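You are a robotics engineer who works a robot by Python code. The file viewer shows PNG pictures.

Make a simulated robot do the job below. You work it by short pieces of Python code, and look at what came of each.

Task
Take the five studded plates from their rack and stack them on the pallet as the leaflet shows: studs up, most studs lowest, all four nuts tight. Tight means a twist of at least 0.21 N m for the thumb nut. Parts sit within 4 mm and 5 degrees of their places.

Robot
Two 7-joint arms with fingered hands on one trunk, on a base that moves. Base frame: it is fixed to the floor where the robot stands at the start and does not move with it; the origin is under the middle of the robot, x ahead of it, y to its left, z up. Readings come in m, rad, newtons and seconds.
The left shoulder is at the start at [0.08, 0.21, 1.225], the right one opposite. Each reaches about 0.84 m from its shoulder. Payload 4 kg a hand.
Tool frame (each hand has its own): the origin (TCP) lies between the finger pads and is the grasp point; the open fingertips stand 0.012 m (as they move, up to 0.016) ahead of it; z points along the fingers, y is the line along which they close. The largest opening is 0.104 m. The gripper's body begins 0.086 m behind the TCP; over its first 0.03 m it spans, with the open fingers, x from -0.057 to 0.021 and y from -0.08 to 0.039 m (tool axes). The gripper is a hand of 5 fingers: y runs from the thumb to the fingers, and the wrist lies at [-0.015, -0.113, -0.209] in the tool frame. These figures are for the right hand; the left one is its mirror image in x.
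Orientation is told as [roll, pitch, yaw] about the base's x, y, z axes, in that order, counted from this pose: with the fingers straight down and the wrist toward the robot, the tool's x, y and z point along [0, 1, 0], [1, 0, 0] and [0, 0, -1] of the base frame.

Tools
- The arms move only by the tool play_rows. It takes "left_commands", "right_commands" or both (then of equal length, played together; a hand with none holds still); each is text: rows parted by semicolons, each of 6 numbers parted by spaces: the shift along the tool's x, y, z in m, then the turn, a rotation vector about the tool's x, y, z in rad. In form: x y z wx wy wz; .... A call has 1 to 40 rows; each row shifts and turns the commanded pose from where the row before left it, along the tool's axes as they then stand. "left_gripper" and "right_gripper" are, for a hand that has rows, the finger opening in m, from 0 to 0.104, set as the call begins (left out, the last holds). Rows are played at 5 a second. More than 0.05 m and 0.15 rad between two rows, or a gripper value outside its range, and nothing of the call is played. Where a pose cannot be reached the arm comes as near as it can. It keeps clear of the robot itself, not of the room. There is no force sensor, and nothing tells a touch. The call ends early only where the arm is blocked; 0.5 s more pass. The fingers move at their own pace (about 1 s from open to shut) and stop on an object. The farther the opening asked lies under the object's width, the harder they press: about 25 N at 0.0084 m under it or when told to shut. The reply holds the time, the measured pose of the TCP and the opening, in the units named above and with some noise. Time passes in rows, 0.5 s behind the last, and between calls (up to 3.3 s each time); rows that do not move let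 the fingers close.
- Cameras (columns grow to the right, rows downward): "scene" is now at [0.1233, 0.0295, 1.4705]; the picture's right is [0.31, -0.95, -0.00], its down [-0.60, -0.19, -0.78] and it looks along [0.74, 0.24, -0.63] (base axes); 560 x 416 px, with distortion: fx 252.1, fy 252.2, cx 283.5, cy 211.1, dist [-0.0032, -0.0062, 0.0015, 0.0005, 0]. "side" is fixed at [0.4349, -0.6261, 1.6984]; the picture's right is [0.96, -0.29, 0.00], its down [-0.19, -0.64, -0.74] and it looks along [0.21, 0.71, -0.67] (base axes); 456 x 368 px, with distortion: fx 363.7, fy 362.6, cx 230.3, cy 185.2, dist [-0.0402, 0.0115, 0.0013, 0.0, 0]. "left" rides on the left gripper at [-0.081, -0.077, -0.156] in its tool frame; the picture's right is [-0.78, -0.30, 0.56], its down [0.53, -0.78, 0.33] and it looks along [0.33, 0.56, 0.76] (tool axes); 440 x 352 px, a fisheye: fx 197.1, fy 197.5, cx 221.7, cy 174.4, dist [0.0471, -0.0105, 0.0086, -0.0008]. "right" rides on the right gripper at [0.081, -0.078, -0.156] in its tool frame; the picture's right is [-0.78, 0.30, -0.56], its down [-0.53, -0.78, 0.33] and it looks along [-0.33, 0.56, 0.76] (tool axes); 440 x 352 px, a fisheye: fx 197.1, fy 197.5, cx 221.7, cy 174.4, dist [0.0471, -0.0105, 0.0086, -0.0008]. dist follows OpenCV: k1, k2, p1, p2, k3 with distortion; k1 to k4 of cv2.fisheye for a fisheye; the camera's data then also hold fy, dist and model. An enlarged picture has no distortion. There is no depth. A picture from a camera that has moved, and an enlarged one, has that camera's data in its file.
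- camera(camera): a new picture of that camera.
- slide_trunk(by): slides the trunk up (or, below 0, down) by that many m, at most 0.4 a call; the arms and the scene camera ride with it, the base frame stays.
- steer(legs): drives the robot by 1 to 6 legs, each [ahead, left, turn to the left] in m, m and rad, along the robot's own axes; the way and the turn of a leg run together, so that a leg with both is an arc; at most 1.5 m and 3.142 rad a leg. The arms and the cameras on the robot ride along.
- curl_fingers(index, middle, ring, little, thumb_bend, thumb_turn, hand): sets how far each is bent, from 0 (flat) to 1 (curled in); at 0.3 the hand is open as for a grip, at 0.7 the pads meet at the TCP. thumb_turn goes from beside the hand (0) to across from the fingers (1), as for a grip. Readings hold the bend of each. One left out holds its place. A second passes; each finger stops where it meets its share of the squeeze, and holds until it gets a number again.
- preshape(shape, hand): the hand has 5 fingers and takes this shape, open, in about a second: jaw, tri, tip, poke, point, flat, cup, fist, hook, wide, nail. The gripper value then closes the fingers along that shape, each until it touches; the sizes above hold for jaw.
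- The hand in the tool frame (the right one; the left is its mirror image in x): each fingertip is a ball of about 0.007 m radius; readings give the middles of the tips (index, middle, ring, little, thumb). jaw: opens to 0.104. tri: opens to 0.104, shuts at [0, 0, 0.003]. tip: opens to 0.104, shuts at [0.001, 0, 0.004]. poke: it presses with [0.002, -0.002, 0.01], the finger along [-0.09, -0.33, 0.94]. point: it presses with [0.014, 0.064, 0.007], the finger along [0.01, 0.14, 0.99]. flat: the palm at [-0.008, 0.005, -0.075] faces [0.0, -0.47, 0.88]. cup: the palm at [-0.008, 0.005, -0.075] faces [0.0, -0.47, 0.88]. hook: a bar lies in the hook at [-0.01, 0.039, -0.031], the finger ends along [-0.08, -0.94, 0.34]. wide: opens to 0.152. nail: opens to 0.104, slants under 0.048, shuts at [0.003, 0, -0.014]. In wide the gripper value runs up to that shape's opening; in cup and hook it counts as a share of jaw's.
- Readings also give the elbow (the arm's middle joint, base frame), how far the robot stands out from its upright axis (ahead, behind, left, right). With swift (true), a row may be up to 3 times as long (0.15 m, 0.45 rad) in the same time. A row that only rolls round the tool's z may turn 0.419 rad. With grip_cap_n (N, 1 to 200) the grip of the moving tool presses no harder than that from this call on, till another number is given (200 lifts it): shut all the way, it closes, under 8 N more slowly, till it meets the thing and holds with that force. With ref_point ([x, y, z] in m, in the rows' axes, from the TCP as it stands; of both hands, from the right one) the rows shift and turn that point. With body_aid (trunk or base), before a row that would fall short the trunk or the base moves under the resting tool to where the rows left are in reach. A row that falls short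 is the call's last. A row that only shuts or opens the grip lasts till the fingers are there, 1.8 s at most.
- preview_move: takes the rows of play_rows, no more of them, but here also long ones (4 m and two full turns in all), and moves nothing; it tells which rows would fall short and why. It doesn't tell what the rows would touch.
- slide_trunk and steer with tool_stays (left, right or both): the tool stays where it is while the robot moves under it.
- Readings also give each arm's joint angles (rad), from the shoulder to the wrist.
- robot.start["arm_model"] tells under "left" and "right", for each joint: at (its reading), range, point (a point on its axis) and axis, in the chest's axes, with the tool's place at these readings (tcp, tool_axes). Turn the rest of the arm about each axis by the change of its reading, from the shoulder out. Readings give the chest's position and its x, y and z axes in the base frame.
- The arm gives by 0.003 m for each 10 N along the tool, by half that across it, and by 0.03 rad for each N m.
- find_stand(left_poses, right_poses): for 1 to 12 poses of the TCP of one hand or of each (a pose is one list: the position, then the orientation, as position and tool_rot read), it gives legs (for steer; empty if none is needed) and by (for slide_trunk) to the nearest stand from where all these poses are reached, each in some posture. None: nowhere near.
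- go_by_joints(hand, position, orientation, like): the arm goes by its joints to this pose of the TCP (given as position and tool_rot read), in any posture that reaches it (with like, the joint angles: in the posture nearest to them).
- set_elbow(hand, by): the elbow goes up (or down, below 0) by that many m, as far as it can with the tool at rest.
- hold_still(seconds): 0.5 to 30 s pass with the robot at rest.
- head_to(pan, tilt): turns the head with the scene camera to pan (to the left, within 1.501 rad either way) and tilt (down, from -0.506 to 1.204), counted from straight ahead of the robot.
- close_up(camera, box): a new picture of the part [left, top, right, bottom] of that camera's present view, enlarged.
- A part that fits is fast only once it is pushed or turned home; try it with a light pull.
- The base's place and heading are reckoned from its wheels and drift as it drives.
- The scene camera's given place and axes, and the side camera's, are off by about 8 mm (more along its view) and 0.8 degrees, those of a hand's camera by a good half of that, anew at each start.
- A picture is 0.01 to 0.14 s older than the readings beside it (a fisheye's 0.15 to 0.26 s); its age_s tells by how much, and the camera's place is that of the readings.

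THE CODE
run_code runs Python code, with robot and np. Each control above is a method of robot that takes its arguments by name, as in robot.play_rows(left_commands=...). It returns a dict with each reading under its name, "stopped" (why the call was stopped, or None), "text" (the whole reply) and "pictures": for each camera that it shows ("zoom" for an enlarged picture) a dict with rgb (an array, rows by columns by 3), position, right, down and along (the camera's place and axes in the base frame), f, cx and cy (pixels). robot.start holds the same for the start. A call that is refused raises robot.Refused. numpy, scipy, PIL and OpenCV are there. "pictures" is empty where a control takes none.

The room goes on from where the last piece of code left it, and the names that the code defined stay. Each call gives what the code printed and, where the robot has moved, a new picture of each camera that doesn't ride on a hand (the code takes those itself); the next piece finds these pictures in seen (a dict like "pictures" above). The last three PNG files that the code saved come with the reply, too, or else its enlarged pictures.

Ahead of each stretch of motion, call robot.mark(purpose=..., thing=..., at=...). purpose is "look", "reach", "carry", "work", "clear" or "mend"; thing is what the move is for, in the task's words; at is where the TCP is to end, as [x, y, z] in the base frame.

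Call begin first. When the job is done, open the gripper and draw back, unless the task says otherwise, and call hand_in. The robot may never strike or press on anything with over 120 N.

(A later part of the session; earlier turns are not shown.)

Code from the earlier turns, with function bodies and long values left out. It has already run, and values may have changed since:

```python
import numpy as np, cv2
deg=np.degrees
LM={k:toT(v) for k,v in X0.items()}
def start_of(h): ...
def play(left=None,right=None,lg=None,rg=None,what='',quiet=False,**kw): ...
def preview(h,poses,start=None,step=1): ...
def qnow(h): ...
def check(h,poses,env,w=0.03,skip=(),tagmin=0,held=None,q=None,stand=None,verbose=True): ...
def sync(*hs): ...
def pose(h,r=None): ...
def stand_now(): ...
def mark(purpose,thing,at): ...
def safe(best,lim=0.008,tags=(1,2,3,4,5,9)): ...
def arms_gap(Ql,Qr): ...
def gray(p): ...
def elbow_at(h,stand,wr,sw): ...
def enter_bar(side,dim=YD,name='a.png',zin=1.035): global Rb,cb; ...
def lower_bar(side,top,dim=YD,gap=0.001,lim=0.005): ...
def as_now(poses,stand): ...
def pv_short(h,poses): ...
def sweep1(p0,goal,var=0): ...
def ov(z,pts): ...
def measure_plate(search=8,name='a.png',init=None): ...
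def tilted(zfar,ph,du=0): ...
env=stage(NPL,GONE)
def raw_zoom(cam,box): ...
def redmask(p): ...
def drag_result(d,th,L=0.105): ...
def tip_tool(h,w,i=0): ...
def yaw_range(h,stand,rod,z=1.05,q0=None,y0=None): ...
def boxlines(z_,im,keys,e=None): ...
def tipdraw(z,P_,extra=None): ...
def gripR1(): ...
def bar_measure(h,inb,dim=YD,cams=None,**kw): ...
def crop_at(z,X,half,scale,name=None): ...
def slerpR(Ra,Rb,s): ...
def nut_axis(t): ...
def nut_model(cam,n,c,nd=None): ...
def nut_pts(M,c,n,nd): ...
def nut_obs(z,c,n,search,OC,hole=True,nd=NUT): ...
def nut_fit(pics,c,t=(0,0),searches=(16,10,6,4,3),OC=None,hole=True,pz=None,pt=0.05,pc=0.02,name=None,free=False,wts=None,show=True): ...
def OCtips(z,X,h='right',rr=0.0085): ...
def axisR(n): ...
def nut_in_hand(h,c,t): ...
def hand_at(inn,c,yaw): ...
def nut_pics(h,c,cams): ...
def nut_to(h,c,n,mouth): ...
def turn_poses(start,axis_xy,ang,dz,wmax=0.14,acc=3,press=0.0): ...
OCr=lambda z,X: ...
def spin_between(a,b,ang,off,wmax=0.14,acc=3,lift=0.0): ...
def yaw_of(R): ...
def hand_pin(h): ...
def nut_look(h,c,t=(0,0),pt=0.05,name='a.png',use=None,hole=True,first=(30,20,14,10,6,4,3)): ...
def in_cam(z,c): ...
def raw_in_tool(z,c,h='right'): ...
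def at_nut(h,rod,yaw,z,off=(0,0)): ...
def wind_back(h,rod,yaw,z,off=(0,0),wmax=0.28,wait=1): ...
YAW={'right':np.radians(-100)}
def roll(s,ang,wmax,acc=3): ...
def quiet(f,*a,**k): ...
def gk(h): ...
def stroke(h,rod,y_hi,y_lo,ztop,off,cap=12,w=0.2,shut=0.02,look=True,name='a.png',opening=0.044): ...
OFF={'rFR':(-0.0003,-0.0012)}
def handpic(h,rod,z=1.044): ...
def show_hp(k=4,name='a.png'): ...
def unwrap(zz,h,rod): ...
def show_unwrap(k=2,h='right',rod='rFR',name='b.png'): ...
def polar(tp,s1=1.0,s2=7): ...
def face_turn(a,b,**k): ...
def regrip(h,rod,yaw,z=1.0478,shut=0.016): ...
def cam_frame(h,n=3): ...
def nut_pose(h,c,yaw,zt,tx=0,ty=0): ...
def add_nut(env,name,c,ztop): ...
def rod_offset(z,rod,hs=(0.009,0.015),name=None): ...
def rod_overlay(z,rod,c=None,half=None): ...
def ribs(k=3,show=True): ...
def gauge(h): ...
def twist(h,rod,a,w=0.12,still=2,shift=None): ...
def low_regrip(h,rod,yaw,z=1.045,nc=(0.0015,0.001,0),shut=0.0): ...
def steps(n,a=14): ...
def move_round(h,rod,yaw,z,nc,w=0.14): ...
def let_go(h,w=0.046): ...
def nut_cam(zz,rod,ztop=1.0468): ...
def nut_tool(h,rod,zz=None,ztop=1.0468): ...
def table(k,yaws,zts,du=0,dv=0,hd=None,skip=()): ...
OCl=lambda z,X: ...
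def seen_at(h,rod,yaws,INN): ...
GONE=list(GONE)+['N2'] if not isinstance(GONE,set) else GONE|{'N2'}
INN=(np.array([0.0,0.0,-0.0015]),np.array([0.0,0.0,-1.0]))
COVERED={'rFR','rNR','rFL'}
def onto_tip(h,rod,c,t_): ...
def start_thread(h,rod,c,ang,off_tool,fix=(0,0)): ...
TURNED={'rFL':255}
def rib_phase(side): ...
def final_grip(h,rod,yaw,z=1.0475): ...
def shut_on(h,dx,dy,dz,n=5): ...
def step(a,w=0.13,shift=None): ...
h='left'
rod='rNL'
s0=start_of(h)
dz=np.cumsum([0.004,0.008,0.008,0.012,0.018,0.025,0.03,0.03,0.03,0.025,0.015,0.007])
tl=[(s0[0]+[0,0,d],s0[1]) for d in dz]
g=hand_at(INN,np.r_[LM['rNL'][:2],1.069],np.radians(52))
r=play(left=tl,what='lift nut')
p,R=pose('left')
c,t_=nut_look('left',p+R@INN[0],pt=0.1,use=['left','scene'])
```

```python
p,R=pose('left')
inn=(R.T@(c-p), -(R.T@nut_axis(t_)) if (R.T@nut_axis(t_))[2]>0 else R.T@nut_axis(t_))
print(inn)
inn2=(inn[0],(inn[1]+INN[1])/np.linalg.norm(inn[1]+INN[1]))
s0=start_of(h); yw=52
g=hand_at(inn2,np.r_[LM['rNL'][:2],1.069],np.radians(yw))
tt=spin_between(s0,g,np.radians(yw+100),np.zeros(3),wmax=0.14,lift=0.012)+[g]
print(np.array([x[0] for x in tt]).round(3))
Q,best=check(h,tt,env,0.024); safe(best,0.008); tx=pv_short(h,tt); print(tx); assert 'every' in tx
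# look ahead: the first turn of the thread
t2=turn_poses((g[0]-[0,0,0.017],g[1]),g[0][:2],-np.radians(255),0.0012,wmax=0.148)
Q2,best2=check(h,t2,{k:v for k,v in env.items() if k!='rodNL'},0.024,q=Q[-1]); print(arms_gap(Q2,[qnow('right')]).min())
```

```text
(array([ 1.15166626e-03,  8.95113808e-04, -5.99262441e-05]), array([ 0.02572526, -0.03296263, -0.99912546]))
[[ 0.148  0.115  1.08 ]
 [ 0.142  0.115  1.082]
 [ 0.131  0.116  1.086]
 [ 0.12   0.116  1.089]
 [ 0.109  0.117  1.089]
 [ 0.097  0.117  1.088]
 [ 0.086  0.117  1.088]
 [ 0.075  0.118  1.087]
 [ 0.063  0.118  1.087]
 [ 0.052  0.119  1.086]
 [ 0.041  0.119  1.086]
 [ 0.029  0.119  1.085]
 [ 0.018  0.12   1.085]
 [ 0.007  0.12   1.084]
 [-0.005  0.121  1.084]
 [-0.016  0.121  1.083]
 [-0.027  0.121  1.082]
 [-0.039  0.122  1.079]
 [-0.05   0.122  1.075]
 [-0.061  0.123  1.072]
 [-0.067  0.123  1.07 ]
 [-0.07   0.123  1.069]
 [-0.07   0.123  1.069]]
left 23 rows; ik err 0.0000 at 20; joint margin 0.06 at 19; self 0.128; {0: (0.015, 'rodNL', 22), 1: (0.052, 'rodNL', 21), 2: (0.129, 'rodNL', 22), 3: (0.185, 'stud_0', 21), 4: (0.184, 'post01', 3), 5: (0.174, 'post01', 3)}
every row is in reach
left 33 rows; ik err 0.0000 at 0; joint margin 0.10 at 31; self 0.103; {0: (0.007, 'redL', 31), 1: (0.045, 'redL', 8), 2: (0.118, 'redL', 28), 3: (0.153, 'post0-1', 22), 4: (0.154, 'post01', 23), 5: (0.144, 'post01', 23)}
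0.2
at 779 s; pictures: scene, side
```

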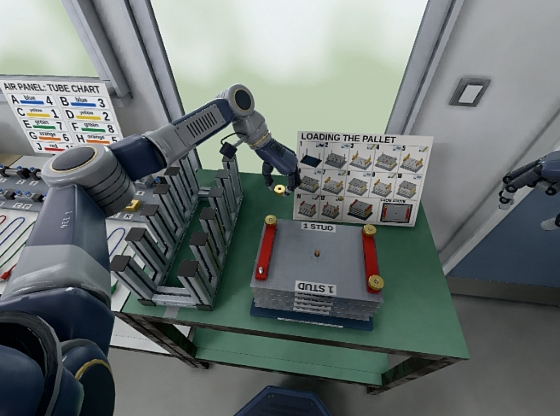

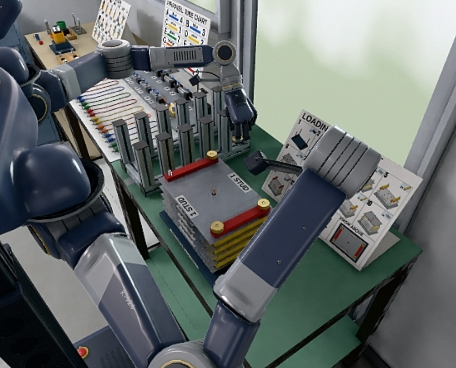

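```python
r=play(left=tt,what='carry nut'); YAW['left']=np.radians(yw)
print(np.array(r['left_fingertips'])[[0,1,4]].tolist(),r['left_joint angles'])
c,t_=nut_look('left',np.r_[LM['rNL'][:2],1.069],pt=0.1)
print(c-LM['rNL'],deg(t_))
```

```text
carry nut left t 783.7 at [-0.071   0.1218  1.0695] off mm [-1.  -1.1  0.6] deg [-0.11 -0.19 -0.24] grip 0.0229
[[-0.0092, 0.0169, 0.0037], [0.0088, 0.019, 0.0044], [0.0006, -0.0198, 0.003]] [0.22, 1.82, -1.831, 2.014, 1.41, -1.799, 2.663]
left pinned by 5 of 5; shift mm [ 1.4 -3.1  1.7] deg [ 0.19  0.13 -0.46] []
scene pinned by 10 of 10; shift mm [ 0.1 -0.  -0. ] deg [-0.02 -0.    0.  ] []
right pinned by 11 of 11; shift mm [-0.1  0.1  0.5] deg [-0.21  0.01  0.03] []
nut top [-0.0691  0.1227  1.0694] tilt deg [-1.2  0. ] sd mm [0.06 0.2  0.32] sd deg [0.6 0.5] n [('left', 48)] med px 0.18 
nut top [-0.0692  0.1228  1.069 ] tilt deg [-1.6 -1. ] sd mm [0.09 0.19 0.24] sd deg [0.9 0.6] n [('left', 48), ('right', 37)] med px 0.23 
MOUTH [-0.0687  0.1231  1.0532] tilt [-1.6 -1. ] top in commanded tool [-0.0007  0.0004 -0.0001]
[ 0.0011902  -0.00153779  0.02243919] [-1.57622743 -1.01660236]
at 784 s; pictures: scene, side, a.png
```

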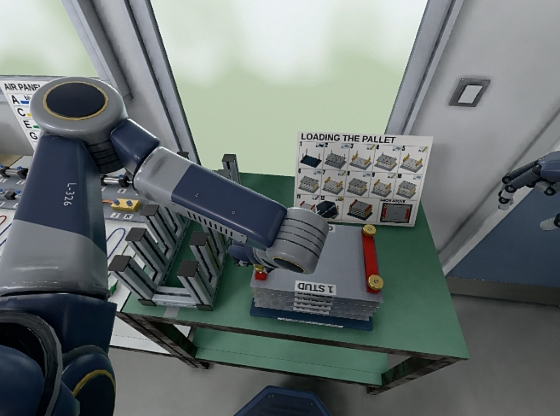

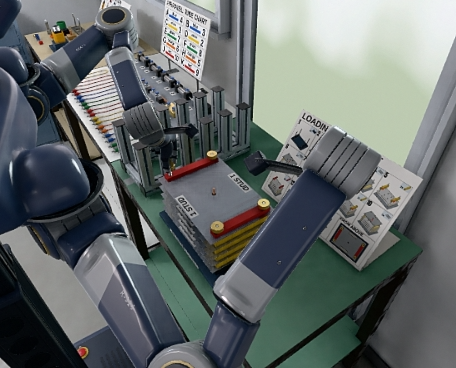

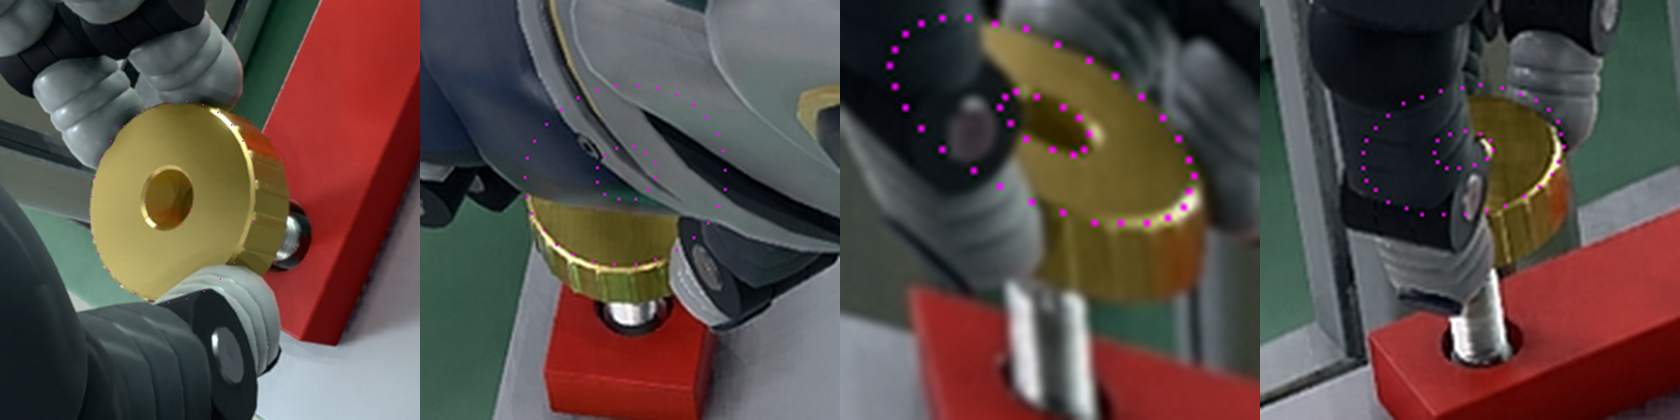

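```python
c,t_=onto_tip('left','rNL',c,t_)
print(c-LM['rNL'],deg(t_))
```

```text
nut on tip left t 785.6 at [-0.07    0.1257  1.0588] off mm [1.2 1.2 0.1] deg [-0.   -0.41 -0.3 ] grip 0.0229
[[-0.0092, 0.0169, 0.0037], [0.0088, 0.019, 0.0044], [0.0006, -0.0198, 0.003]]
left pinned by 4 of 4; shift mm [ 0.7 -2.5  2.1] deg [ 0.2   0.12 -0.05] []
scene pinned by 12 of 12; shift mm [-0.  -0.1  0.1] deg [-0.01  0.    0.01] []
right pinned by 11 of 11; shift mm [-0.2  0.9  0.6] deg [-0.22  0.01 -0.01] []
nut top [-0.0709  0.1252  1.0589] tilt deg [-0.4  1.6] sd mm [0.06 0.19 0.31] sd deg [0.5 0.5] n [('left', 54)] med px 0.26 
nut top [-0.071   0.1256  1.0582] tilt deg [-0.5  0.9] sd mm [0.09 0.17 0.22] sd deg [0.8 0.5] n [('left', 51), ('right', 41)] med px 0.22 
MOUTH [-0.0709  0.1253  1.0424] tilt [-0.5  0.9] top in commanded tool [0.0005 0.001  0.0005]
[-0.00063681  0.00122016  0.01162167] [-0.4633401   0.85388716]
at 786 s; pictures: scene, side, a.png
```

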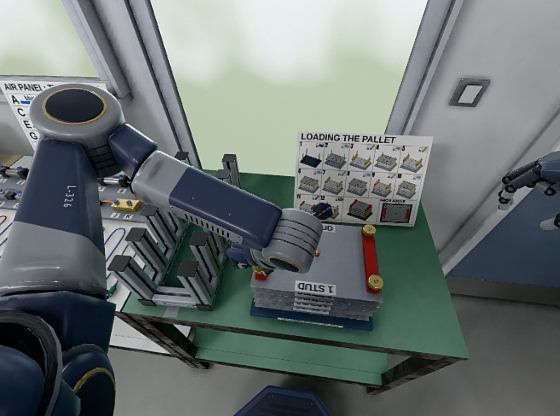

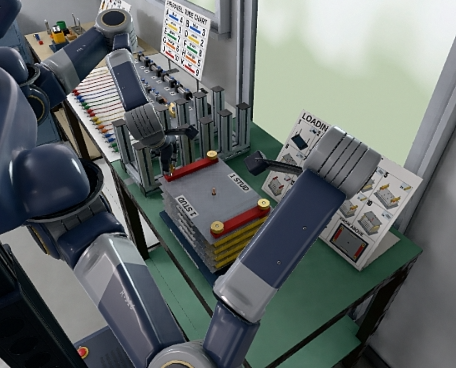

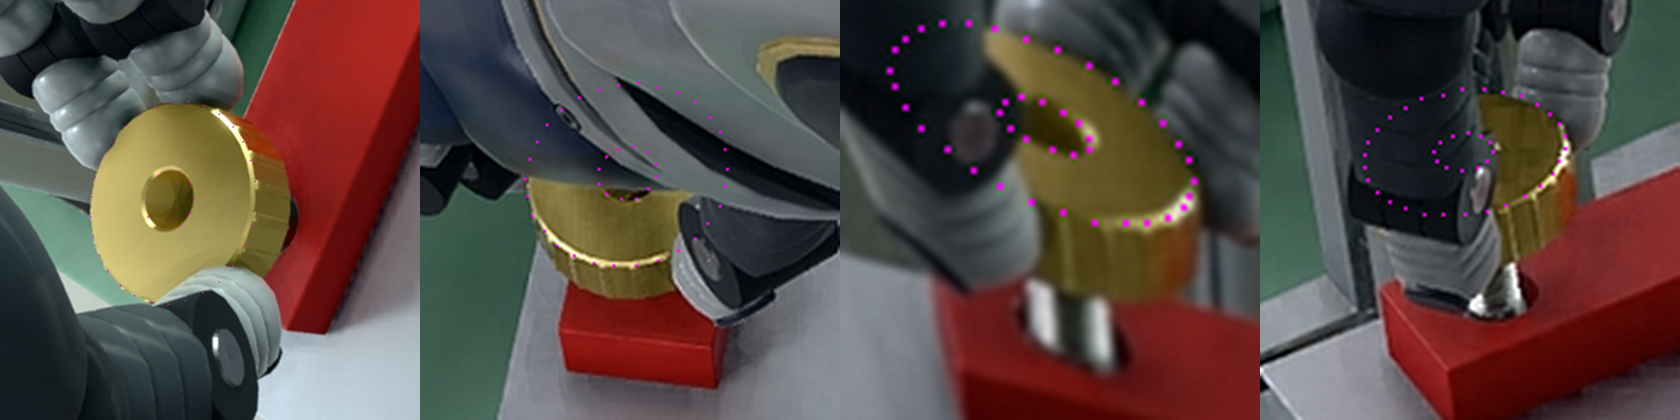

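```python
c,t_=start_thread('left','rNL',c,255,(0.001,0.001),fix=(0.0008,-0.0012))
print(c-LM['rNL'],deg(t_)); TURNED['rNL']=255
```

```text
axis [-0.0708  0.1246]
left 38 rows; ik err 0.0000 at 0; joint margin 0.13 at 35; self 0.108; {0: (0.006, 'redL', 24), 1: (0.043, 'redL', 12), 2: (0.119, 'redL', 33), 3: (0.154, 'post0-1', 27), 4: (0.157, 'post01', 28), 5: (0.147, 'post01', 28)}
38 every row is in reach
start thread left t 793.7 at [-0.0704  0.1234  1.0491] off mm [-0.7 -1.9 -0.8] deg [-0.45  0.15  0.08] grip 0.0235
[[-0.0087, 0.0181, 0.0047], [0.0088, 0.019, 0.0044], [0.0006, -0.0198, 0.003]] [0.333, 1.63, -1.768, 1.484, 2.07, -1.805, -2.4]
left pinned by 1 of 1; shift mm [ 0.6 -1.2  0.9] deg [-0.19 -0.01  0.12] []
   fit rejected
scene pinned by 13 of 13; shift mm [ 0.  -0.1  0.1] deg [-0.  0. -0.] []
right pinned by 11 of 11; shift mm [0.3 0.1 0.9] deg [-0.2   0.05  0.07] []
nut top [-0.0712  0.1264  1.0507] tilt deg [-0.6 -0.8] sd mm [0.17 0.1  0.29] sd deg [0.5 0.5] n [('left', 57)] med px 0.34 
nut top [-0.0707  0.1231  1.0523] tilt deg [ 0.1 -2.4] sd mm [0.16 0.52 0.43] sd deg [0.9 0.7] n [('right', 56), ('side', 45)] med px 0.48 
MOUTH [-0.0707  0.1238  1.0365] tilt [ 0.1 -2.4] top in commanded tool [ 0.0025 -0.     -0.0023]
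[-0.00034659 -0.0012411   0.00577945] [ 0.11335759 -2.38839852]
at 794 s; pictures: scene, side, a.png
```

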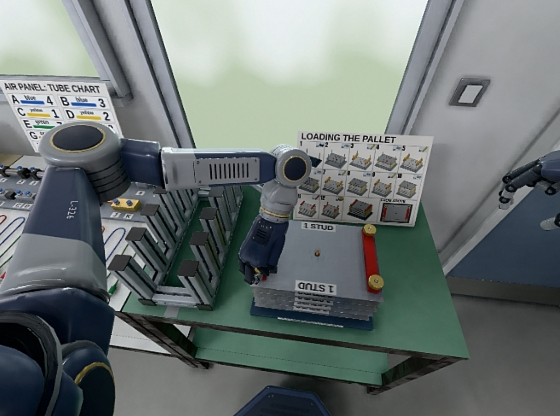

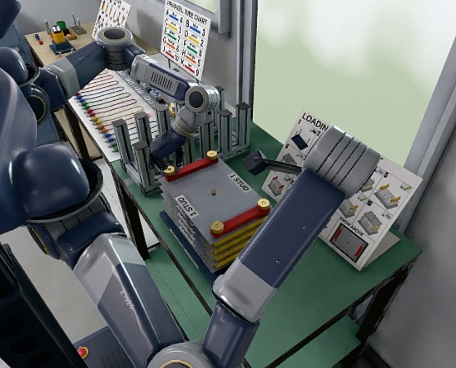

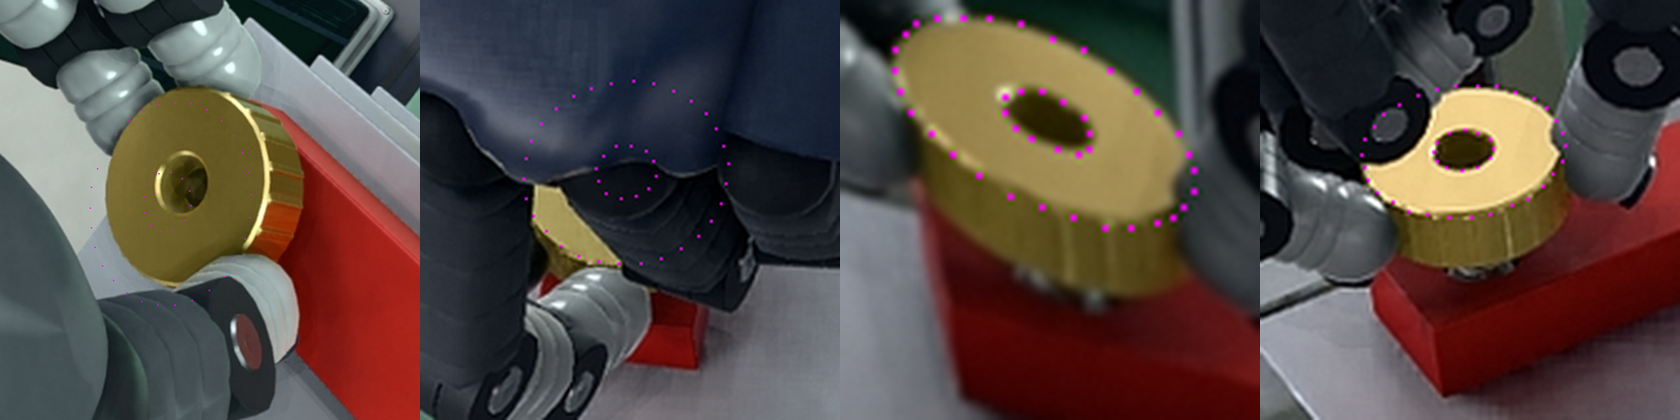

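```python
OFF['rNL']=(-0.0002,-0.0004)
cc=stroke('left','rNL',52,-215,1.0505,OFF['rNL'],cap=15); TURNED['rNL']+=267
print(cc,TURNED, nut_look.hand)
```

```text
wind back left t 799.9 at [-0.0713  0.1224  1.0486] off mm [-0.7 -1.5 -1.9] deg [-0.06 -0.17  0.17] grip 0.043
grip left t 801.4 at [-0.0695  0.1223  1.048 ] off mm [ 1.  -1.6 -2.5] deg [-0.09 -0.3  -0.06] grip 0.0227
  tips [[-0.0092, 0.0165, 0.0032], [0.0076, 0.019, 0.0041], [-0.0012, -0.0184, 0.0034]]
turn left t 807.1 at [-0.0694  0.1238  1.0479] off mm [ 1.2 -0.1 -2.6] deg [-0.41  0.01 -0.13] grip 0.0219
  tips [[-0.0088, 0.0185, 0.0044], [0.0087, 0.0181, 0.0046], [-0.0003, -0.0193, 0.0036]] [0.239, 1.658, -1.831, 1.463, 2.047, -1.857, -2.545]
  nut top [-0.0708  0.1226  1.0518] tilt deg [-0.2 -1. ] sd mm [0.15 0.48 0.4 ] sd deg [0.8 0.6] n [('right', 57), ('side', 55)] med px 0.43 
  MOUTH [-0.0708  0.1229  1.036 ] tilt [-0.2 -1. ] top in commanded tool [ 0.0012 -0.0005 -0.0013]
[-0.07080883  0.12264497  1.05177632] {'rFL': 1569.5, 'rNL': 522} (array([-0.07093465,  0.12577527,  1.04995165]), array([-0.01021117,  0.0056823 ]))
at 807 s; pictures: scene, side, a.png
```

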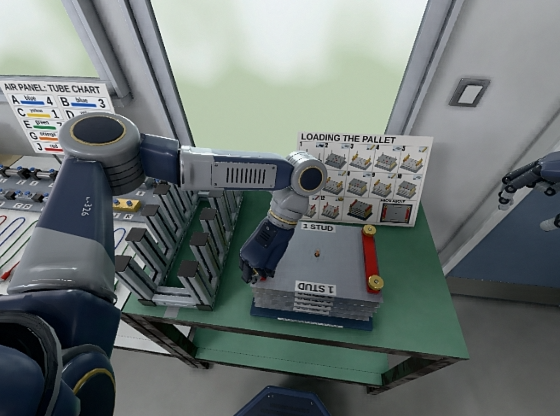

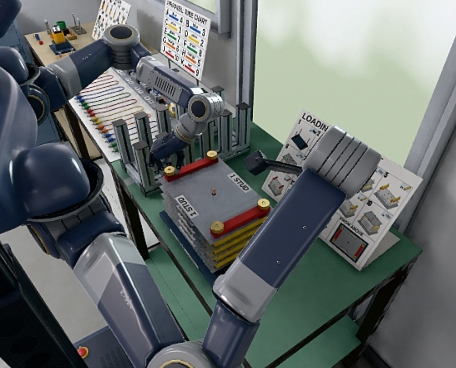

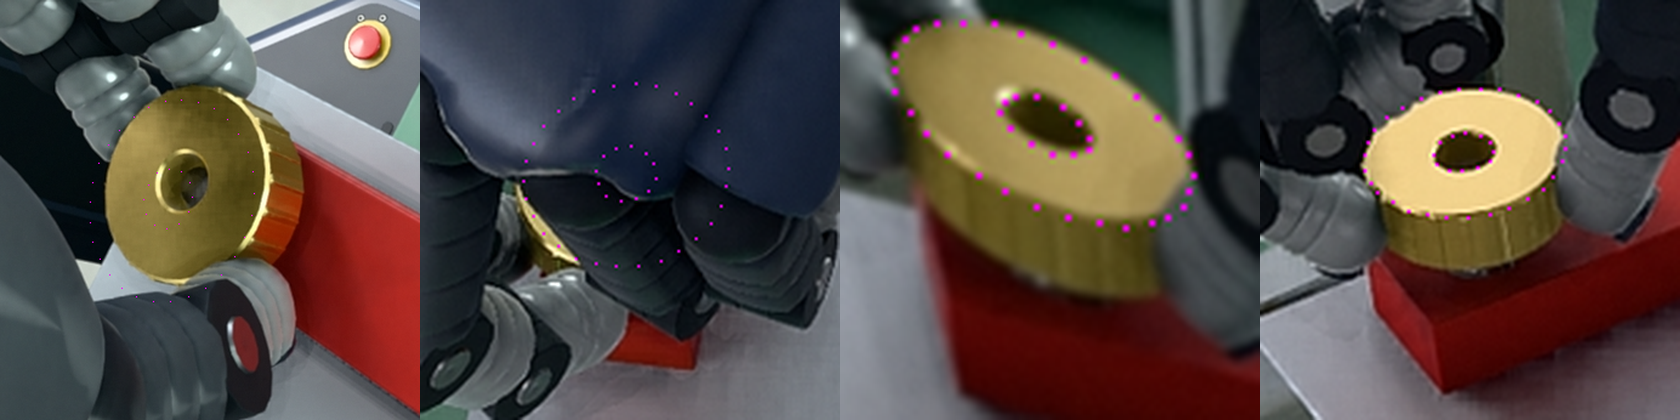

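```python
def z_on_rod(rod,z0,cams=('right','side','scene')):
    out={}
    for zz in nut_look.P:
        if zz['cam'] not in cams: continue
        try:
            (c1,t1),_=quiet(nut_fit,[zz],np.r_[LM[rod][:2],z0],(0,0),searches=(14,10,6,4,3),pt=0.002,OC=lambda z,X:OCtips(z,X,h),hole=True)
            d=c1-zz['position']; d/=np.linalg.norm(d)
            k=((LM[rod][:2]-c1[:2])@d[:2])/(d[:2]@d[:2]); q=c1+k*d
            out[zz['cam']]=(round(q[2],4),round(float(np.linalg.norm(q[:2]-LM[rod][:2]))*1000,1))
        except Exception as e: out[zz['cam']]=str(e)[:40]
    return out
print(z_on_rod('rNL',1.0503))
cc=stroke('left','rNL',52,-215,1.0508,OFF['rNL'],cap=15); TURNED['rNL']+=267
print(TURNED, nut_look.hand[0], z_on_rod('rNL',1.0494))
```

```text
{'scene': 'need at least one array to concatenate', 'right': (np.float64(1.051), 0.1), 'side': (np.float64(1.0502), 0.2)}
wind back left t 813.5 at [-0.0701  0.1231  1.0489] off mm [ 0.4 -0.8 -1.9] deg [-0.2  -0.35 -0.12] grip 0.0437
grip left t 815.4 at [-0.0706  0.1232  1.049 ] off mm [-0.1 -0.8 -1.8] deg [-0.09 -0.3  -0.23] grip 0.0252
  tips [[-0.0083, 0.0175, 0.0029], [0.0093, 0.0197, 0.0037], [-0.0017, -0.0183, 0.0019]]
turn left t 821.4 at [-0.07    0.1232  1.0486] off mm [ 0.5 -0.8 -2.2] deg [ 0.14 -0.31 -0.13] grip 0.0245
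  tips [[-0.0089, 0.0184, 0.0028], [0.008, 0.019, 0.0042], [-0.0002, -0.0181, 0.0019]] [0.236, 1.651, -1.834, 1.461, 2.035, -1.855, -2.538]
  nut top [-0.0705  0.1234  1.05  ] tilt deg [-0.4 -1.3] sd mm [0.18 0.55 0.46] sd deg [0.8 0.6] n [('right', 55), ('side', 51)] med px 0.43 
  MOUTH [-0.0704  0.1238  1.0342] tilt [-0.4 -1.3] top in commanded tool [ 0.0004 -0.0004  0.0008]
{'rFL': 1569.5, 'rNL': 789} [-0.07143103  0.12612813  1.04926262] {'scene': (np.float64(1.0458), 7.6), 'right': (np.float64(1.0499), 0.3), 'side': (np.float64(1.0492), 0.2)}
at 821 s; pictures: scene, side, a.png
```

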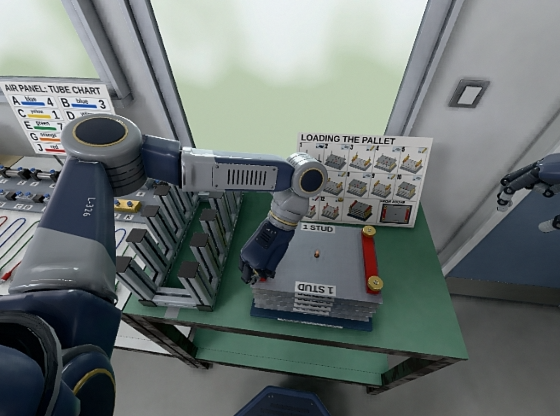

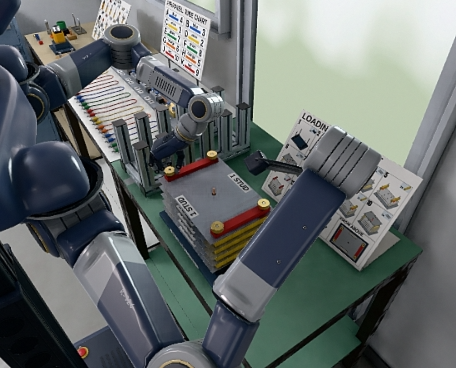

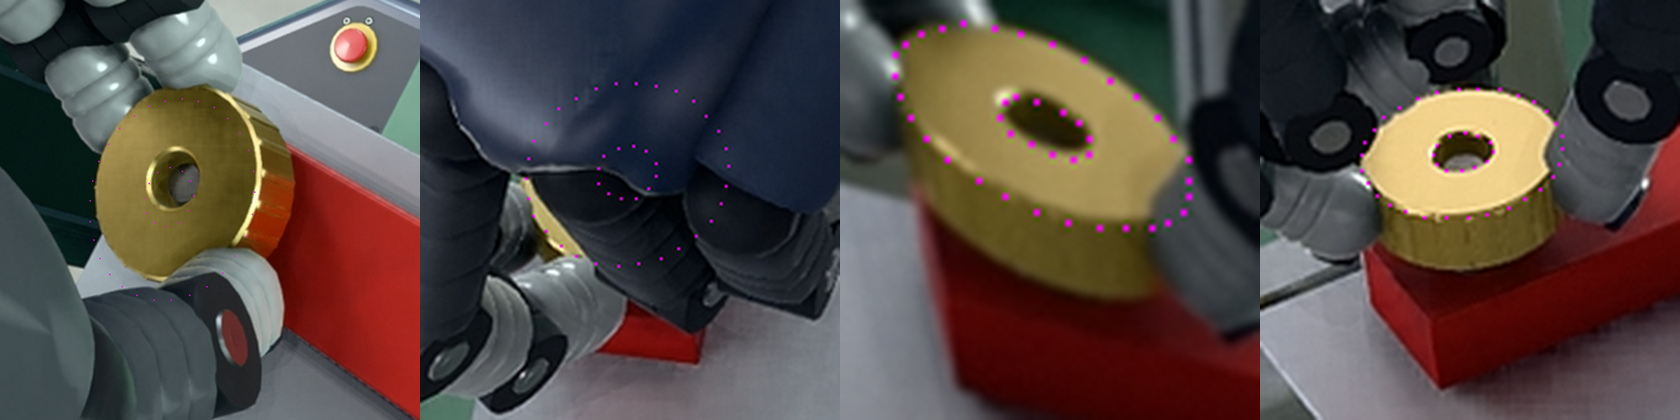

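```python
print(len(LM)); print({k:np.round(v,3).tolist() for k,v in LM.items()})
e2={k:v for k,v in env.items() if k!='rodNL'}
t=wind_back(h,'rNL',np.radians(62),1.050,off=OFF['rNL'],wait=2,wmax=0.3); Q,best=check(h,t,e2,0.044); print(pv_short(h,t))
t2=roll(t[-1],np.radians(-305),0.2); Q2,best=check(h,t2,e2,0.026,q=Q[-1]); print(Q2[-1].round(2))
```

```text
56
{'rNL': [-0.07, 0.124, 1.047], 'rFL': [0.069, 0.124, 1.047], 'rNR': [-0.07, -0.125, 1.047], 'rFR': [0.069, -0.125, 1.047], 'p4cTR': [-0.019, 0.222, 1.084], 'p4cBR': [-0.067, 0.22, 0.891], 'p4cTL': [-0.031, 0.51, 1.083], 'p5TR': [0.132, 0.248, 1.056], 'p5TL': [0.12, 0.496, 1.056], 'Y1a': [0.2, 0.175, 0.879], 'Y1b': [0.199, 0.035, 0.879], 'Y2a': [0.199, -0.006, 0.879], 'Y2b': [0.195, -0.145, 0.879], 'Y3a': [0.187, -0.211, 0.879], 'Y3b': [0.183, -0.35, 0.879], 'Y4a': [0.106, -0.214, 0.879], 'Y4b': [0.083, -0.351, 0.879], 'Y5a': [0.041, -0.205, 0.879], 'Y5b': [0.042, -0.345, 0.879], 'Y6a': [-0.019, -0.223, 0.879], 'Y6b': [-0.01, -0.362, 0.879], 'Y7a': [-0.106, -0.199, 0.879], 'Y0a': [0.315, 0.145, 0.879], 'R1a': [-0.101, 0.229, 0.865], 'R1b': [0.038, 0.214, 0.865], 'R2b': [0.386, 0.207, 0.865], 'N1': [0.154, 0.112, 0.867], 'N3': [0.157, -0.064, 0.867], 'N4': [0.153, -0.126, 0.867], 'Y7b': [-0.084, -0.337, 0.879], 'Y0b': [0.454, 0.142, 0.879], 'R2a': [0.394, 0.346, 0.865], 'N2': [0.248, 0.127, 0.867], 'T0': [0.374, 0.06, 1.1], 'T1': [0.381, -0.085, 1.101], 'T2': [0.386, -0.21, 1.1], 'T3': [0.378, -0.308, 1.08], 'T4': [0.319, 0.062, 1.005], 'T5': [0.327, -0.088, 1.007], 'T6': [0.334, -0.252, 1.007], 'T7': [0.276, 0.06, 0.93], 'T8': [0.282, -0.079, 0.929], 'T9': [0.28, -0.23, 0.916], 'T10': [0.261, -0.309, 0.877], 'T11': [0.257, -0.134, 0.883], 'Ta0': [0.082, 0.031, 0.989], 'Ta1': [0.082, -0.034, 0.989], 'Tb0': [-0.085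, 0.025, 0.989], 'Tb1': [-0.085, -0.025, 0.989], 'Tc0': [0.208, 0.395, 1.069], 'Tc1': [0.21, 0.355, 1.069], 'Td0': [0.082, 0.022, 1.018], 'Td1': [0.082, -0.022, 1.018], 'Td2': [-0.086, 0.022, 1.018], 'Td3': [-0.086, -0.022, 1.018], 'tmp': [0.154, 0.112, 0.867]}
left 23 rows; ik err 0.0000 at 22; joint margin 0.05 at 19; self 0.098; {0: (0.007, 'redL', 17), 1: (0.044, 'redL', 19), 2: (0.116, 'redL', 6), 3: (0.152, 'post0-1', 10), 4: (0.149, 'post01', 18), 5: (0.139, 'post01', 18)}
every row is in reach
left 30 rows; ik err 0.0000 at 0; joint margin 0.06 at 26; self 0.098; {0: (0.007, 'redL', 11), 1: (0.044, 'redL', 7), 2: (0.116, 'redL', 19), 3: (0.15, 'nutFL_0', 26), 4: (0.159, 'nutFL_0', 22), 5: (0.158, 'post01', 19)}
[ 0.17  1.66 -1.83  1.57  1.84 -1.93 -2.85]
at 821 s; pictures: scene, side
```

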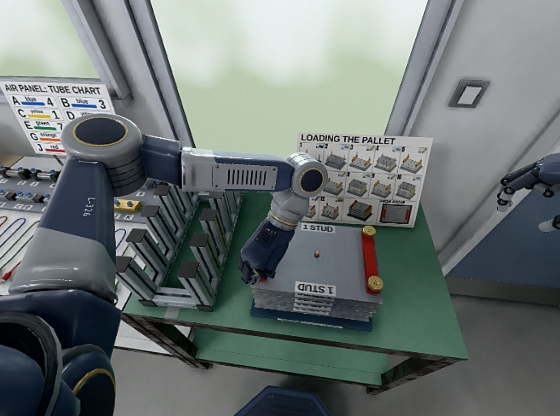

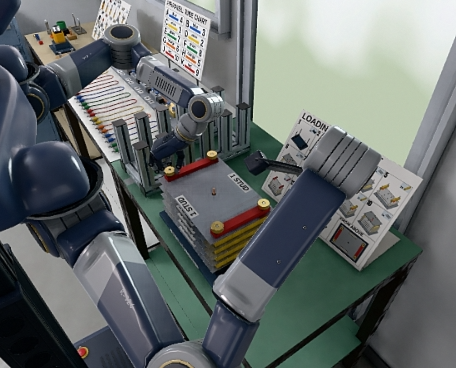

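```python
cc=stroke('left','rNL',60,-243,1.0497,OFF['rNL'],cap=15,name='b.png'); TURNED['rNL']+=303
zz_=z_on_rod('rNL',1.0484,cams=('right','side')); print(TURNED, nut_look.hand[0], zz_)
assert zz_['right'][0]<1.0495 or zz_['side'][0]<1.0488
cc=stroke('left','rNL',60,-243,1.0488,OFF['rNL'],cap=15); TURNED['rNL']+=303
print(TURNED, nut_look.hand[0], z_on_rod('rNL',1.0474,cams=('right','side')))
```

```text
wind back left t 828.2 at [-0.0724  0.122   1.0484] off mm [-1.8 -1.9 -1.3] deg [-0.07 -0.23 -0.1 ] grip 0.0432
grip left t 829.7 at [-0.0711  0.1235  1.0473] off mm [-0.6 -0.4 -2.4] deg [ 0.06 -0.23 -0.1 ] grip 0.0254
  tips [[-0.0093, 0.0195, 0.0039], [0.0094, 0.019, 0.0031], [-0.0002, -0.0176, 0.002]]
turn left t 836.3 at [-0.0698  0.1223  1.046 ] off mm [ 0.8 -1.7 -3.7] deg [-0.62  0.33  0.2 ] grip 0.0246
  tips [[-0.0093, 0.0195, 0.0039], [0.0085, 0.0191, 0.0035], [0.0007, -0.0183, 0.0016]] [0.143, 1.749, -1.923, 1.569, 1.932, -1.838, -2.882]
  nut top [-0.071   0.1226  1.0496] tilt deg [-0.8 -1.3] sd mm [0.16 0.46 0.39] sd deg [0.8 0.6] n [('right', 48), ('side', 48)] med px 0.38 
  MOUTH [-0.0708  0.1229  1.0338] tilt [-0.8 -1.3] top in commanded tool [ 0.001  -0.001   0.0001]
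{'rFL': 1569.5, 'rNL': 1092} [-0.07219273  0.12599196  1.04771392] {'right': (np.float64(1.0487), 0.1), 'side': (np.float64(1.0481), 0.1)}
wind back left t 841.1 at [-0.0699  0.1228  1.0455] off mm [ 0.6 -1.1 -3.3] deg [ 8.0000e-02 -4.6000e-01 -1.3663e+02] grip 0.0443
time_s: 841.1
left_position: [0.4965, 0.1794, 1.0455]
left_tool_rot: [0.002, -0.006, -1.037]
left_grip_width: 0.0443
left_shape: tri
left_bend: [0.53, 0.53, 0.95, 0.96, 0.52, 1.0]
left_fingertips: [[-0.0092, 0.0286, 0.0042], [0.0083, 0.0296, 0.0039], [0.0247, -0.0068, -0.0542], [0.0353, -0.0079, -0.0615], [0.0006, -0.0305, 0.003]]
left_joint angles: [0.97, 1.756, -1.89, 2.042, 1.909, -0.595, -0.501]
left_elbow: [0.2545, 0.4911, 1.3614]
left hand out of reach, approached as far as the arm can: row 16 (row 16: the arm would meet the robot's body; short by 0.0 m and 0.297 rad)
right_position: [0.6884, -0.2377, 1.2306]
right_tool_rot: [0.003, 0.005, 1.087]
right_grip_width: 0.0462
right_shape: tri
right_bend: [0.52, 0.52, 0.95, 0.96, 0.52, 1.0]
right_fingertips: [[0.0087, 0.03, 0.0043], [-0.0082, 0.03, 0.0033], [-0.024, -0.0073, -0.055], [-0.0366, -0.0079, -0.0616], [-0.0004, -0.0303, 0.0025]]
right_joint angles: [1.356, 1.482, -0.942, 1.571, 1.831, -1.651, -0.508]
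right_elbow: [0.4347, -0.4677, 1.2628]
left joints allow a turn about the tool's z of: [3.142, 0.0]
trunk travel left (down, up): [-0.68, 0.16]
robot x, y, heading: [0.1685, -0.0198, 0.293]
stands out: [0.496, 0.27, 0.535, 0.564]
chest position: [0.1715, -0.0204, 1.3008]
chest axes: [[0.9572, 0.2896, -0.0025], [-0.2896, 0.9572, 0.0007], [0.0026, 0.0, 1.0]]
head pan, tilt: [0.122, 0.85]
Traceback (most recent call last):
  File "code302", line 4, in <module>
    cc=stroke('left','rNL',60,-243,1.0488,OFF['rNL'],cap=15); TURNED['rNL']+=303
  File "code224", line 15, in stroke
    r=play(**{h:t,gk(h):opening},what='wind back'); YAW[h]=np.radians(y_hi)
RuntimeError: move fell short
at 841 s; pictures: scene, side, b.png
```

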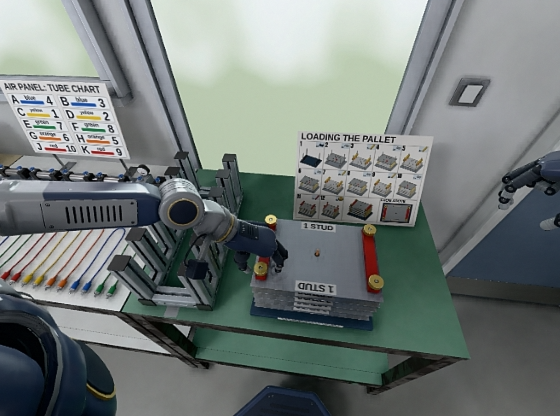

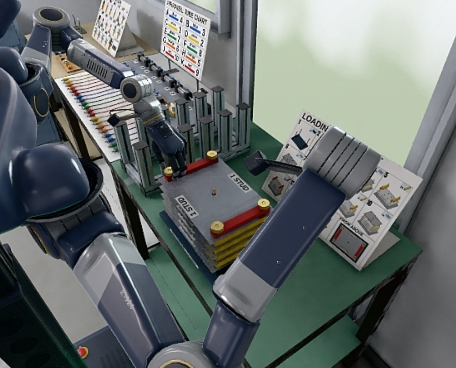

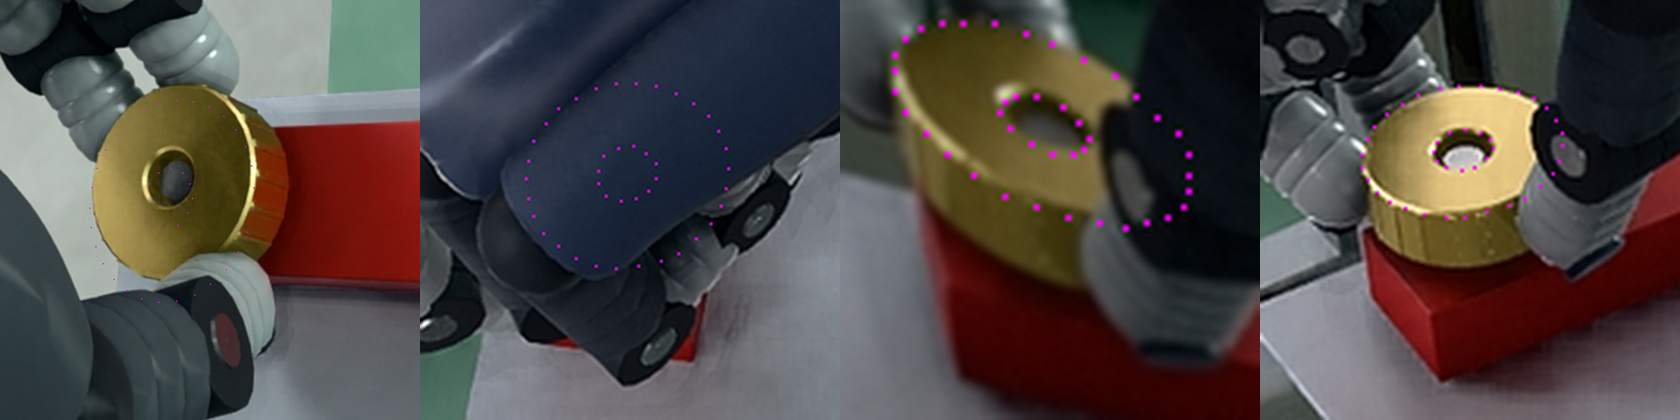

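```python
sync('left'); s=start_of('left'); YAW['left']=yaw_of(s[1]); print(deg(YAW['left']),s[0], stand_now())
e2={k:v for k,v in env.items() if k!='rodNL'}
for yh,wm in ((52,0.3),(52,0.14),(0,0.14)):
    t=roll(s,np.radians(yh)-YAW['left'],wm)
    Q,best=check(h,t,e2,0.044); print(Q[-1].round(2)); print(preview(h,t)['text'][:600]); print()
t=roll(s,np.radians(-225)-YAW['left'],0.2); Q,best=check(h,t,e2,0.026); print(Q[-1].round(2), pv_short(h,t))
```

```text
-76.63306299637951 [-0.0699005  0.1228445  1.0455   ] (np.float64(-0.43947766398354987), np.float64(0.028199056964916067), np.float64(-0.006711489300060602), np.float64(1.3008))
left 10 rows; ik err 0.0000 at 9; joint margin 0.05 at 7; self 0.098; {0: (0.002, 'redL', 3), 1: (0.039, 'redL', 5), 2: (0.116, 'redL', 3), 3: (0.163, 'stud_0', 9), 4: (0.16, 'post0-1', 0), 5: (0.169, 'post01', 6)}
[ 0.24  1.6  -1.79  2.    1.22 -1.95  2.65]
every row is in reach
left fingertips at the last pose, as now bent (base frame): [[0.514, 0.203, 1.043], [0.498, 0.21, 1.043], [0.47, 0.182, 1.101], [0.459, 0.184, 1.109], [0.484, 0.152, 1.043]]

left 19 rows; ik err 0.0000 at 17; joint margin 0.05 at 14; self 0.097; {0: (0.002, 'redL', 5), 1: (0.039, 'redL', 9), 2: (0.116, 'redL', 6), 3: (0.163, 'stud_0', 18), 4: (0.155, 'post01', 11), 5: (0.145, 'post01', 11)}
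[ 0.23  1.62 -1.8   2.    1.23 -1.93  2.66]
every row is in reach
left fingertips at the last pose, as now bent (base frame): [[0.514, 0.204, 1.043], [0.498, 0.21, 1.043], [0.47, 0.181, 1.102], [0.459, 0.184, 1.109], [0.484, 0.152, 1.043]]

left 13 rows; ik err 0.0000 at 12; joint margin 0.24 at 9; self 0.105; {0: (0.002, 'redL', 6), 1: (0.039, 'redL', 10), 2: (0.116, 'redL', 7), 3: (0.169, 'post0-1', 0), 4: (0.159, 'post01', 12), 5: (0.149, 'post01', 12)}
[ 0.66  1.41 -1.75  2.3   0.68 -1.61  1.66]
every row is in reach
left fingertips at the last pose, as now bent (base frame): [[0.526, 0.18, 1.043], [0.521, 0.196, 1.043], [0.481, 0.201, 1.101], [0.477, 0.211, 1.108], [0.467, 0.172, 1.043]]

left 16 rows; ik err 0.0000 at 15; joint margin 0.05 at 14; self 0.174; {0: (0.003, 'redL', 13), 1: (0.041, 'redL', 13), 2: (0.111, 'redL', 7), 3: (0.145, 'nutFL_2', 13), 4: (0.153, 'nutFL_0', 9), 5: (0.149, 'post01', 6)}
[ 0.21  1.61 -1.78  1.47  1.93 -1.95 -2.64] every row is in reach
at 841 s; pictures: scene, side
```

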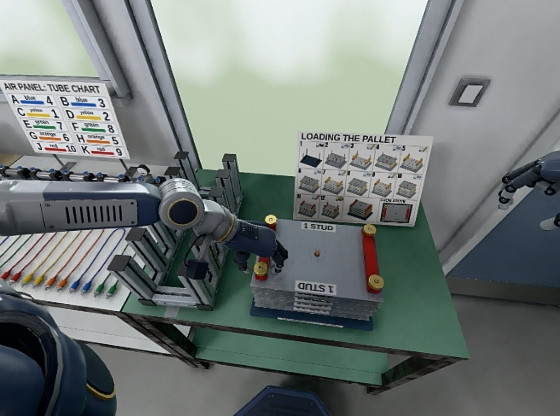

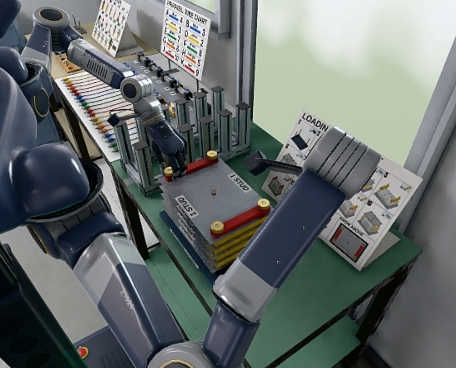

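```python
t=wind_back(h,'rNL',np.radians(55),1.0478,off=OFF['rNL'],wait=0,wmax=0.18); t=t+[t[-1]]
(Q,best),txt=quiet(check,h,t,e2,0.044); print(txt); tx=pv_short(h,t); print(tx); assert 'every' in tx
mark('work','thumb nut',t[-1][0])
r=play(left=t,lg=0.044,what='wind back'); YAW[h]=np.radians(55); print(r['left_joint angles'],r['left_elbow'],r['chest position'])
print(nut_tool(h,'rNL',ztop=1.0482).round(4))
```

```text
left 18 rows; ik err 0.0000 at 16; joint margin 0.05 at 13; self 0.098; {0: (0.005, 'redL', 10), 1: (0.042, 'redL', 13), 2: (0.118, 'redL', 0), 3: (0.164, 'stud_0', 16), 4: (0.159, 'post0-1', 0), 5: (0.151, 'post01', 11)}

every row is in reach
wind back left t 845.4 at [-0.0714  0.1251  1.0494] off mm [-0.9  1.1  1.6] deg [ 0.2  -0.21 -0.25] grip 0.0443
[0.213, 1.681, -1.838, 1.998, 1.306, -1.881, 2.733] [0.4374, 0.3648, 1.344] [0.1723, -0.0206, 1.305]
[-0.0014 -0.002  -0.0004]
at 845 s; pictures: scene, side, 4861_zoom.png
```

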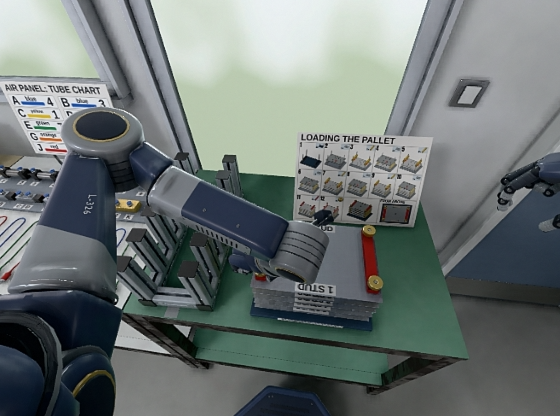

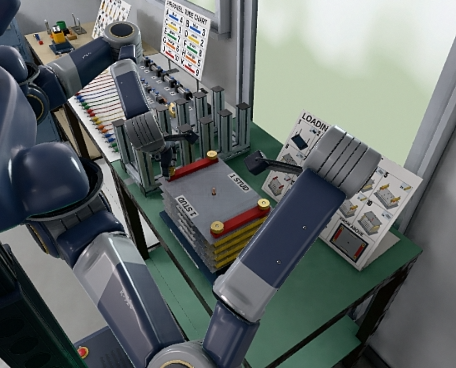

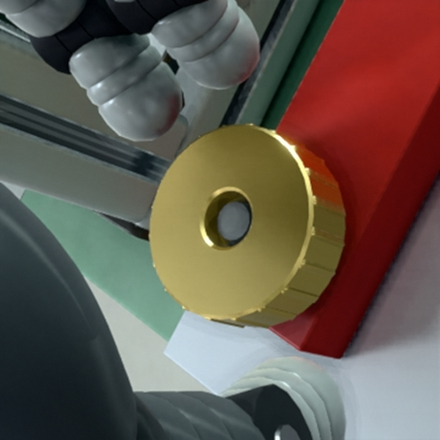

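```python
s=start_of(h); g=(s[0]+s[1]@[-0.0015,-0.0005,0.0012],s[1])
mark('work','thumb nut',g[0])
r=play(left=[g],lg=0.02,what='grip',grip_cap_n=15); print(np.array(r[h+'_fingertips'])[[0,1,4]].tolist())
t=roll(start_of(h),np.radians(-290),0.2)
(Q,best),txt=quiet(check,h,t,e2,0.026); safe(best,0.008); assert 'every' in pv_short(h,t)
r=play(left=t,what='turn'); YAW[h]=np.radians(-235); TURNED['rNL']+=290
print(np.array(r[h+'_fingertips'])[[0,1,4]].tolist(),r['left_joint angles'],r['chest position'])
(c,t_),txt=quiet(nut_look,h,np.r_[LM[rod][:2],1.0475],first=(14,10,6,4,3))
print(TURNED, nut_look.hand[0], z_on_rod('rNL',1.0474,cams=('right','side')))
```

```text
grip left t 846.1 at [-0.071   0.1226  1.0484] off mm [-1.4 -0.1  1.8] deg [ 0.2  -0.21 -0.31] grip 0.0322
[[-0.0089, 0.0227, 0.0028], [0.0085, 0.0222, 0.0024], [0.0, -0.0207, 0.0022]]
turn left t 852.6 at [-0.0696  0.1229  1.0471] off mm [0.  0.2 0.5] deg [0.   0.   0.11] grip 0.0253
[[-0.0079, 0.018, 0.0024], [0.0089, 0.0181, 0.0029], [-0.0001, -0.0185, 0.0016]] [0.157, 1.721, -1.915, 1.525, 1.967, -1.845, -2.787] [0.1724, -0.0209, 1.3065]
{'rFL': 1569.5, 'rNL': 1382} [-0.07068583  0.12641523  1.04635967] {'right': (np.float64(1.0477), 0.1), 'side': (np.float64(1.047), 0.1)}
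at 853 s; pictures: scene, side, a.png
```

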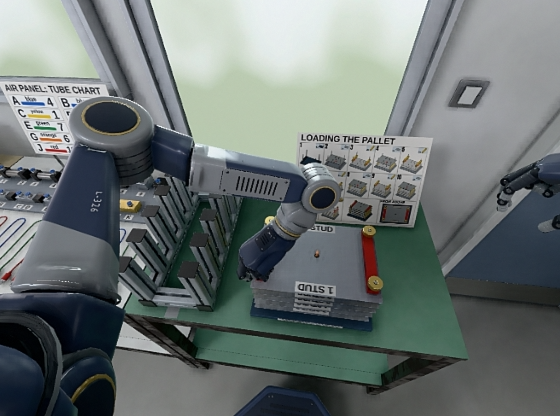

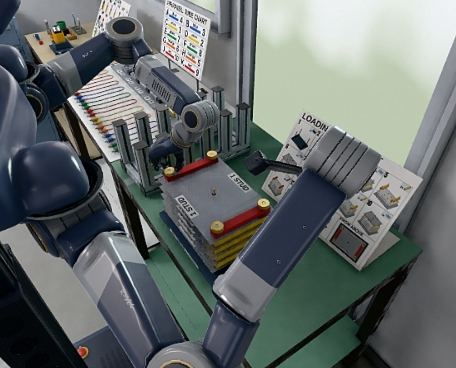

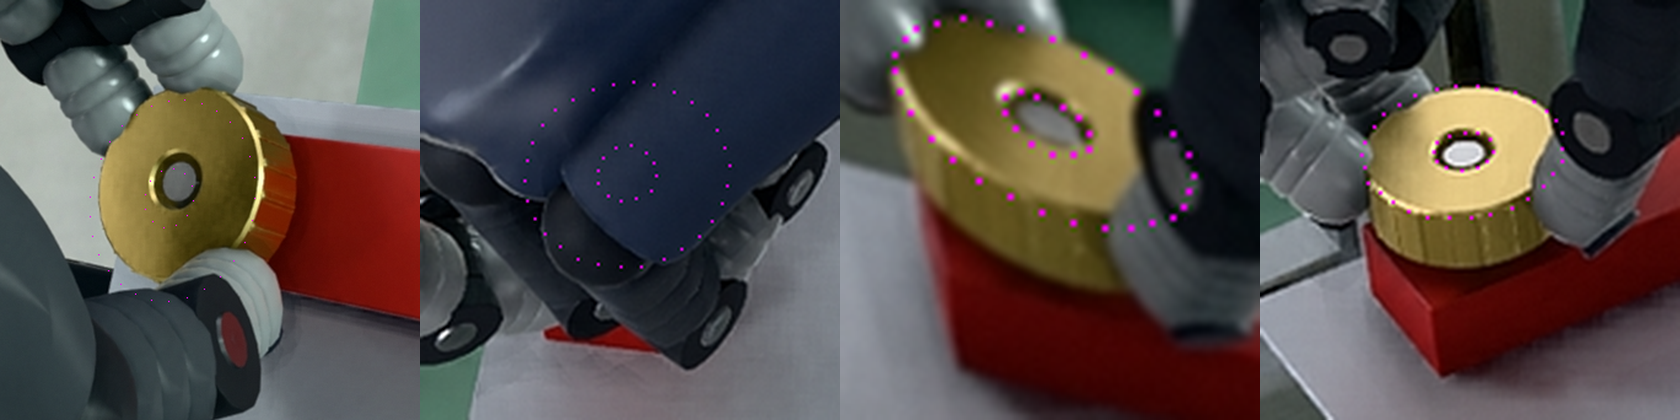

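```python
t=wind_back(h,'rNL',np.radians(55),1.0468,off=OFF['rNL'],wait=2,wmax=0.22); t=t+[t[-1]]
(Q,best),txt=quiet(check,h,t,e2,0.044); print(txt); safe(best,0.008); tx=pv_short(h,t); print(len(t),tx); assert 'every' in tx
mark('work','thumb nut',t[-1][0])
r=play(left=t,lg=0.044,what='wind back'); YAW[h]=np.radians(55); print(r['left_joint angles'],r['left_elbow'],r['chest position'])
x=nut_tool(h,'rNL',ztop=1.0473); print(x.round(4))
```

```text
left 30 rows; ik err 0.0000 at 28; joint margin 0.05 at 27; self 0.097; {0: (0.004, 'redL', 23), 1: (0.041, 'redL', 26), 2: (0.113, 'redL', 11), 3: (0.147, 'nutFL_1', 2), 4: (0.125, 'post01', 24), 5: (0.115, 'post01', 24)}

30 every row is in reach
wind back left t 860.0 at [-0.0709  0.124   1.0481] off mm [-0.4  0.   1.3] deg [0.08 0.01 0.43] grip 0.0447
[0.202, 1.709, -1.861, 1.991, 1.332, -1.85, 2.745] [0.4364, 0.3653, 1.3526] [0.1723, -0.0212, 1.3045]
[-0.001  -0.0024 -0.0022]
at 860 s; pictures: scene, side, 4893_zoom.png
```

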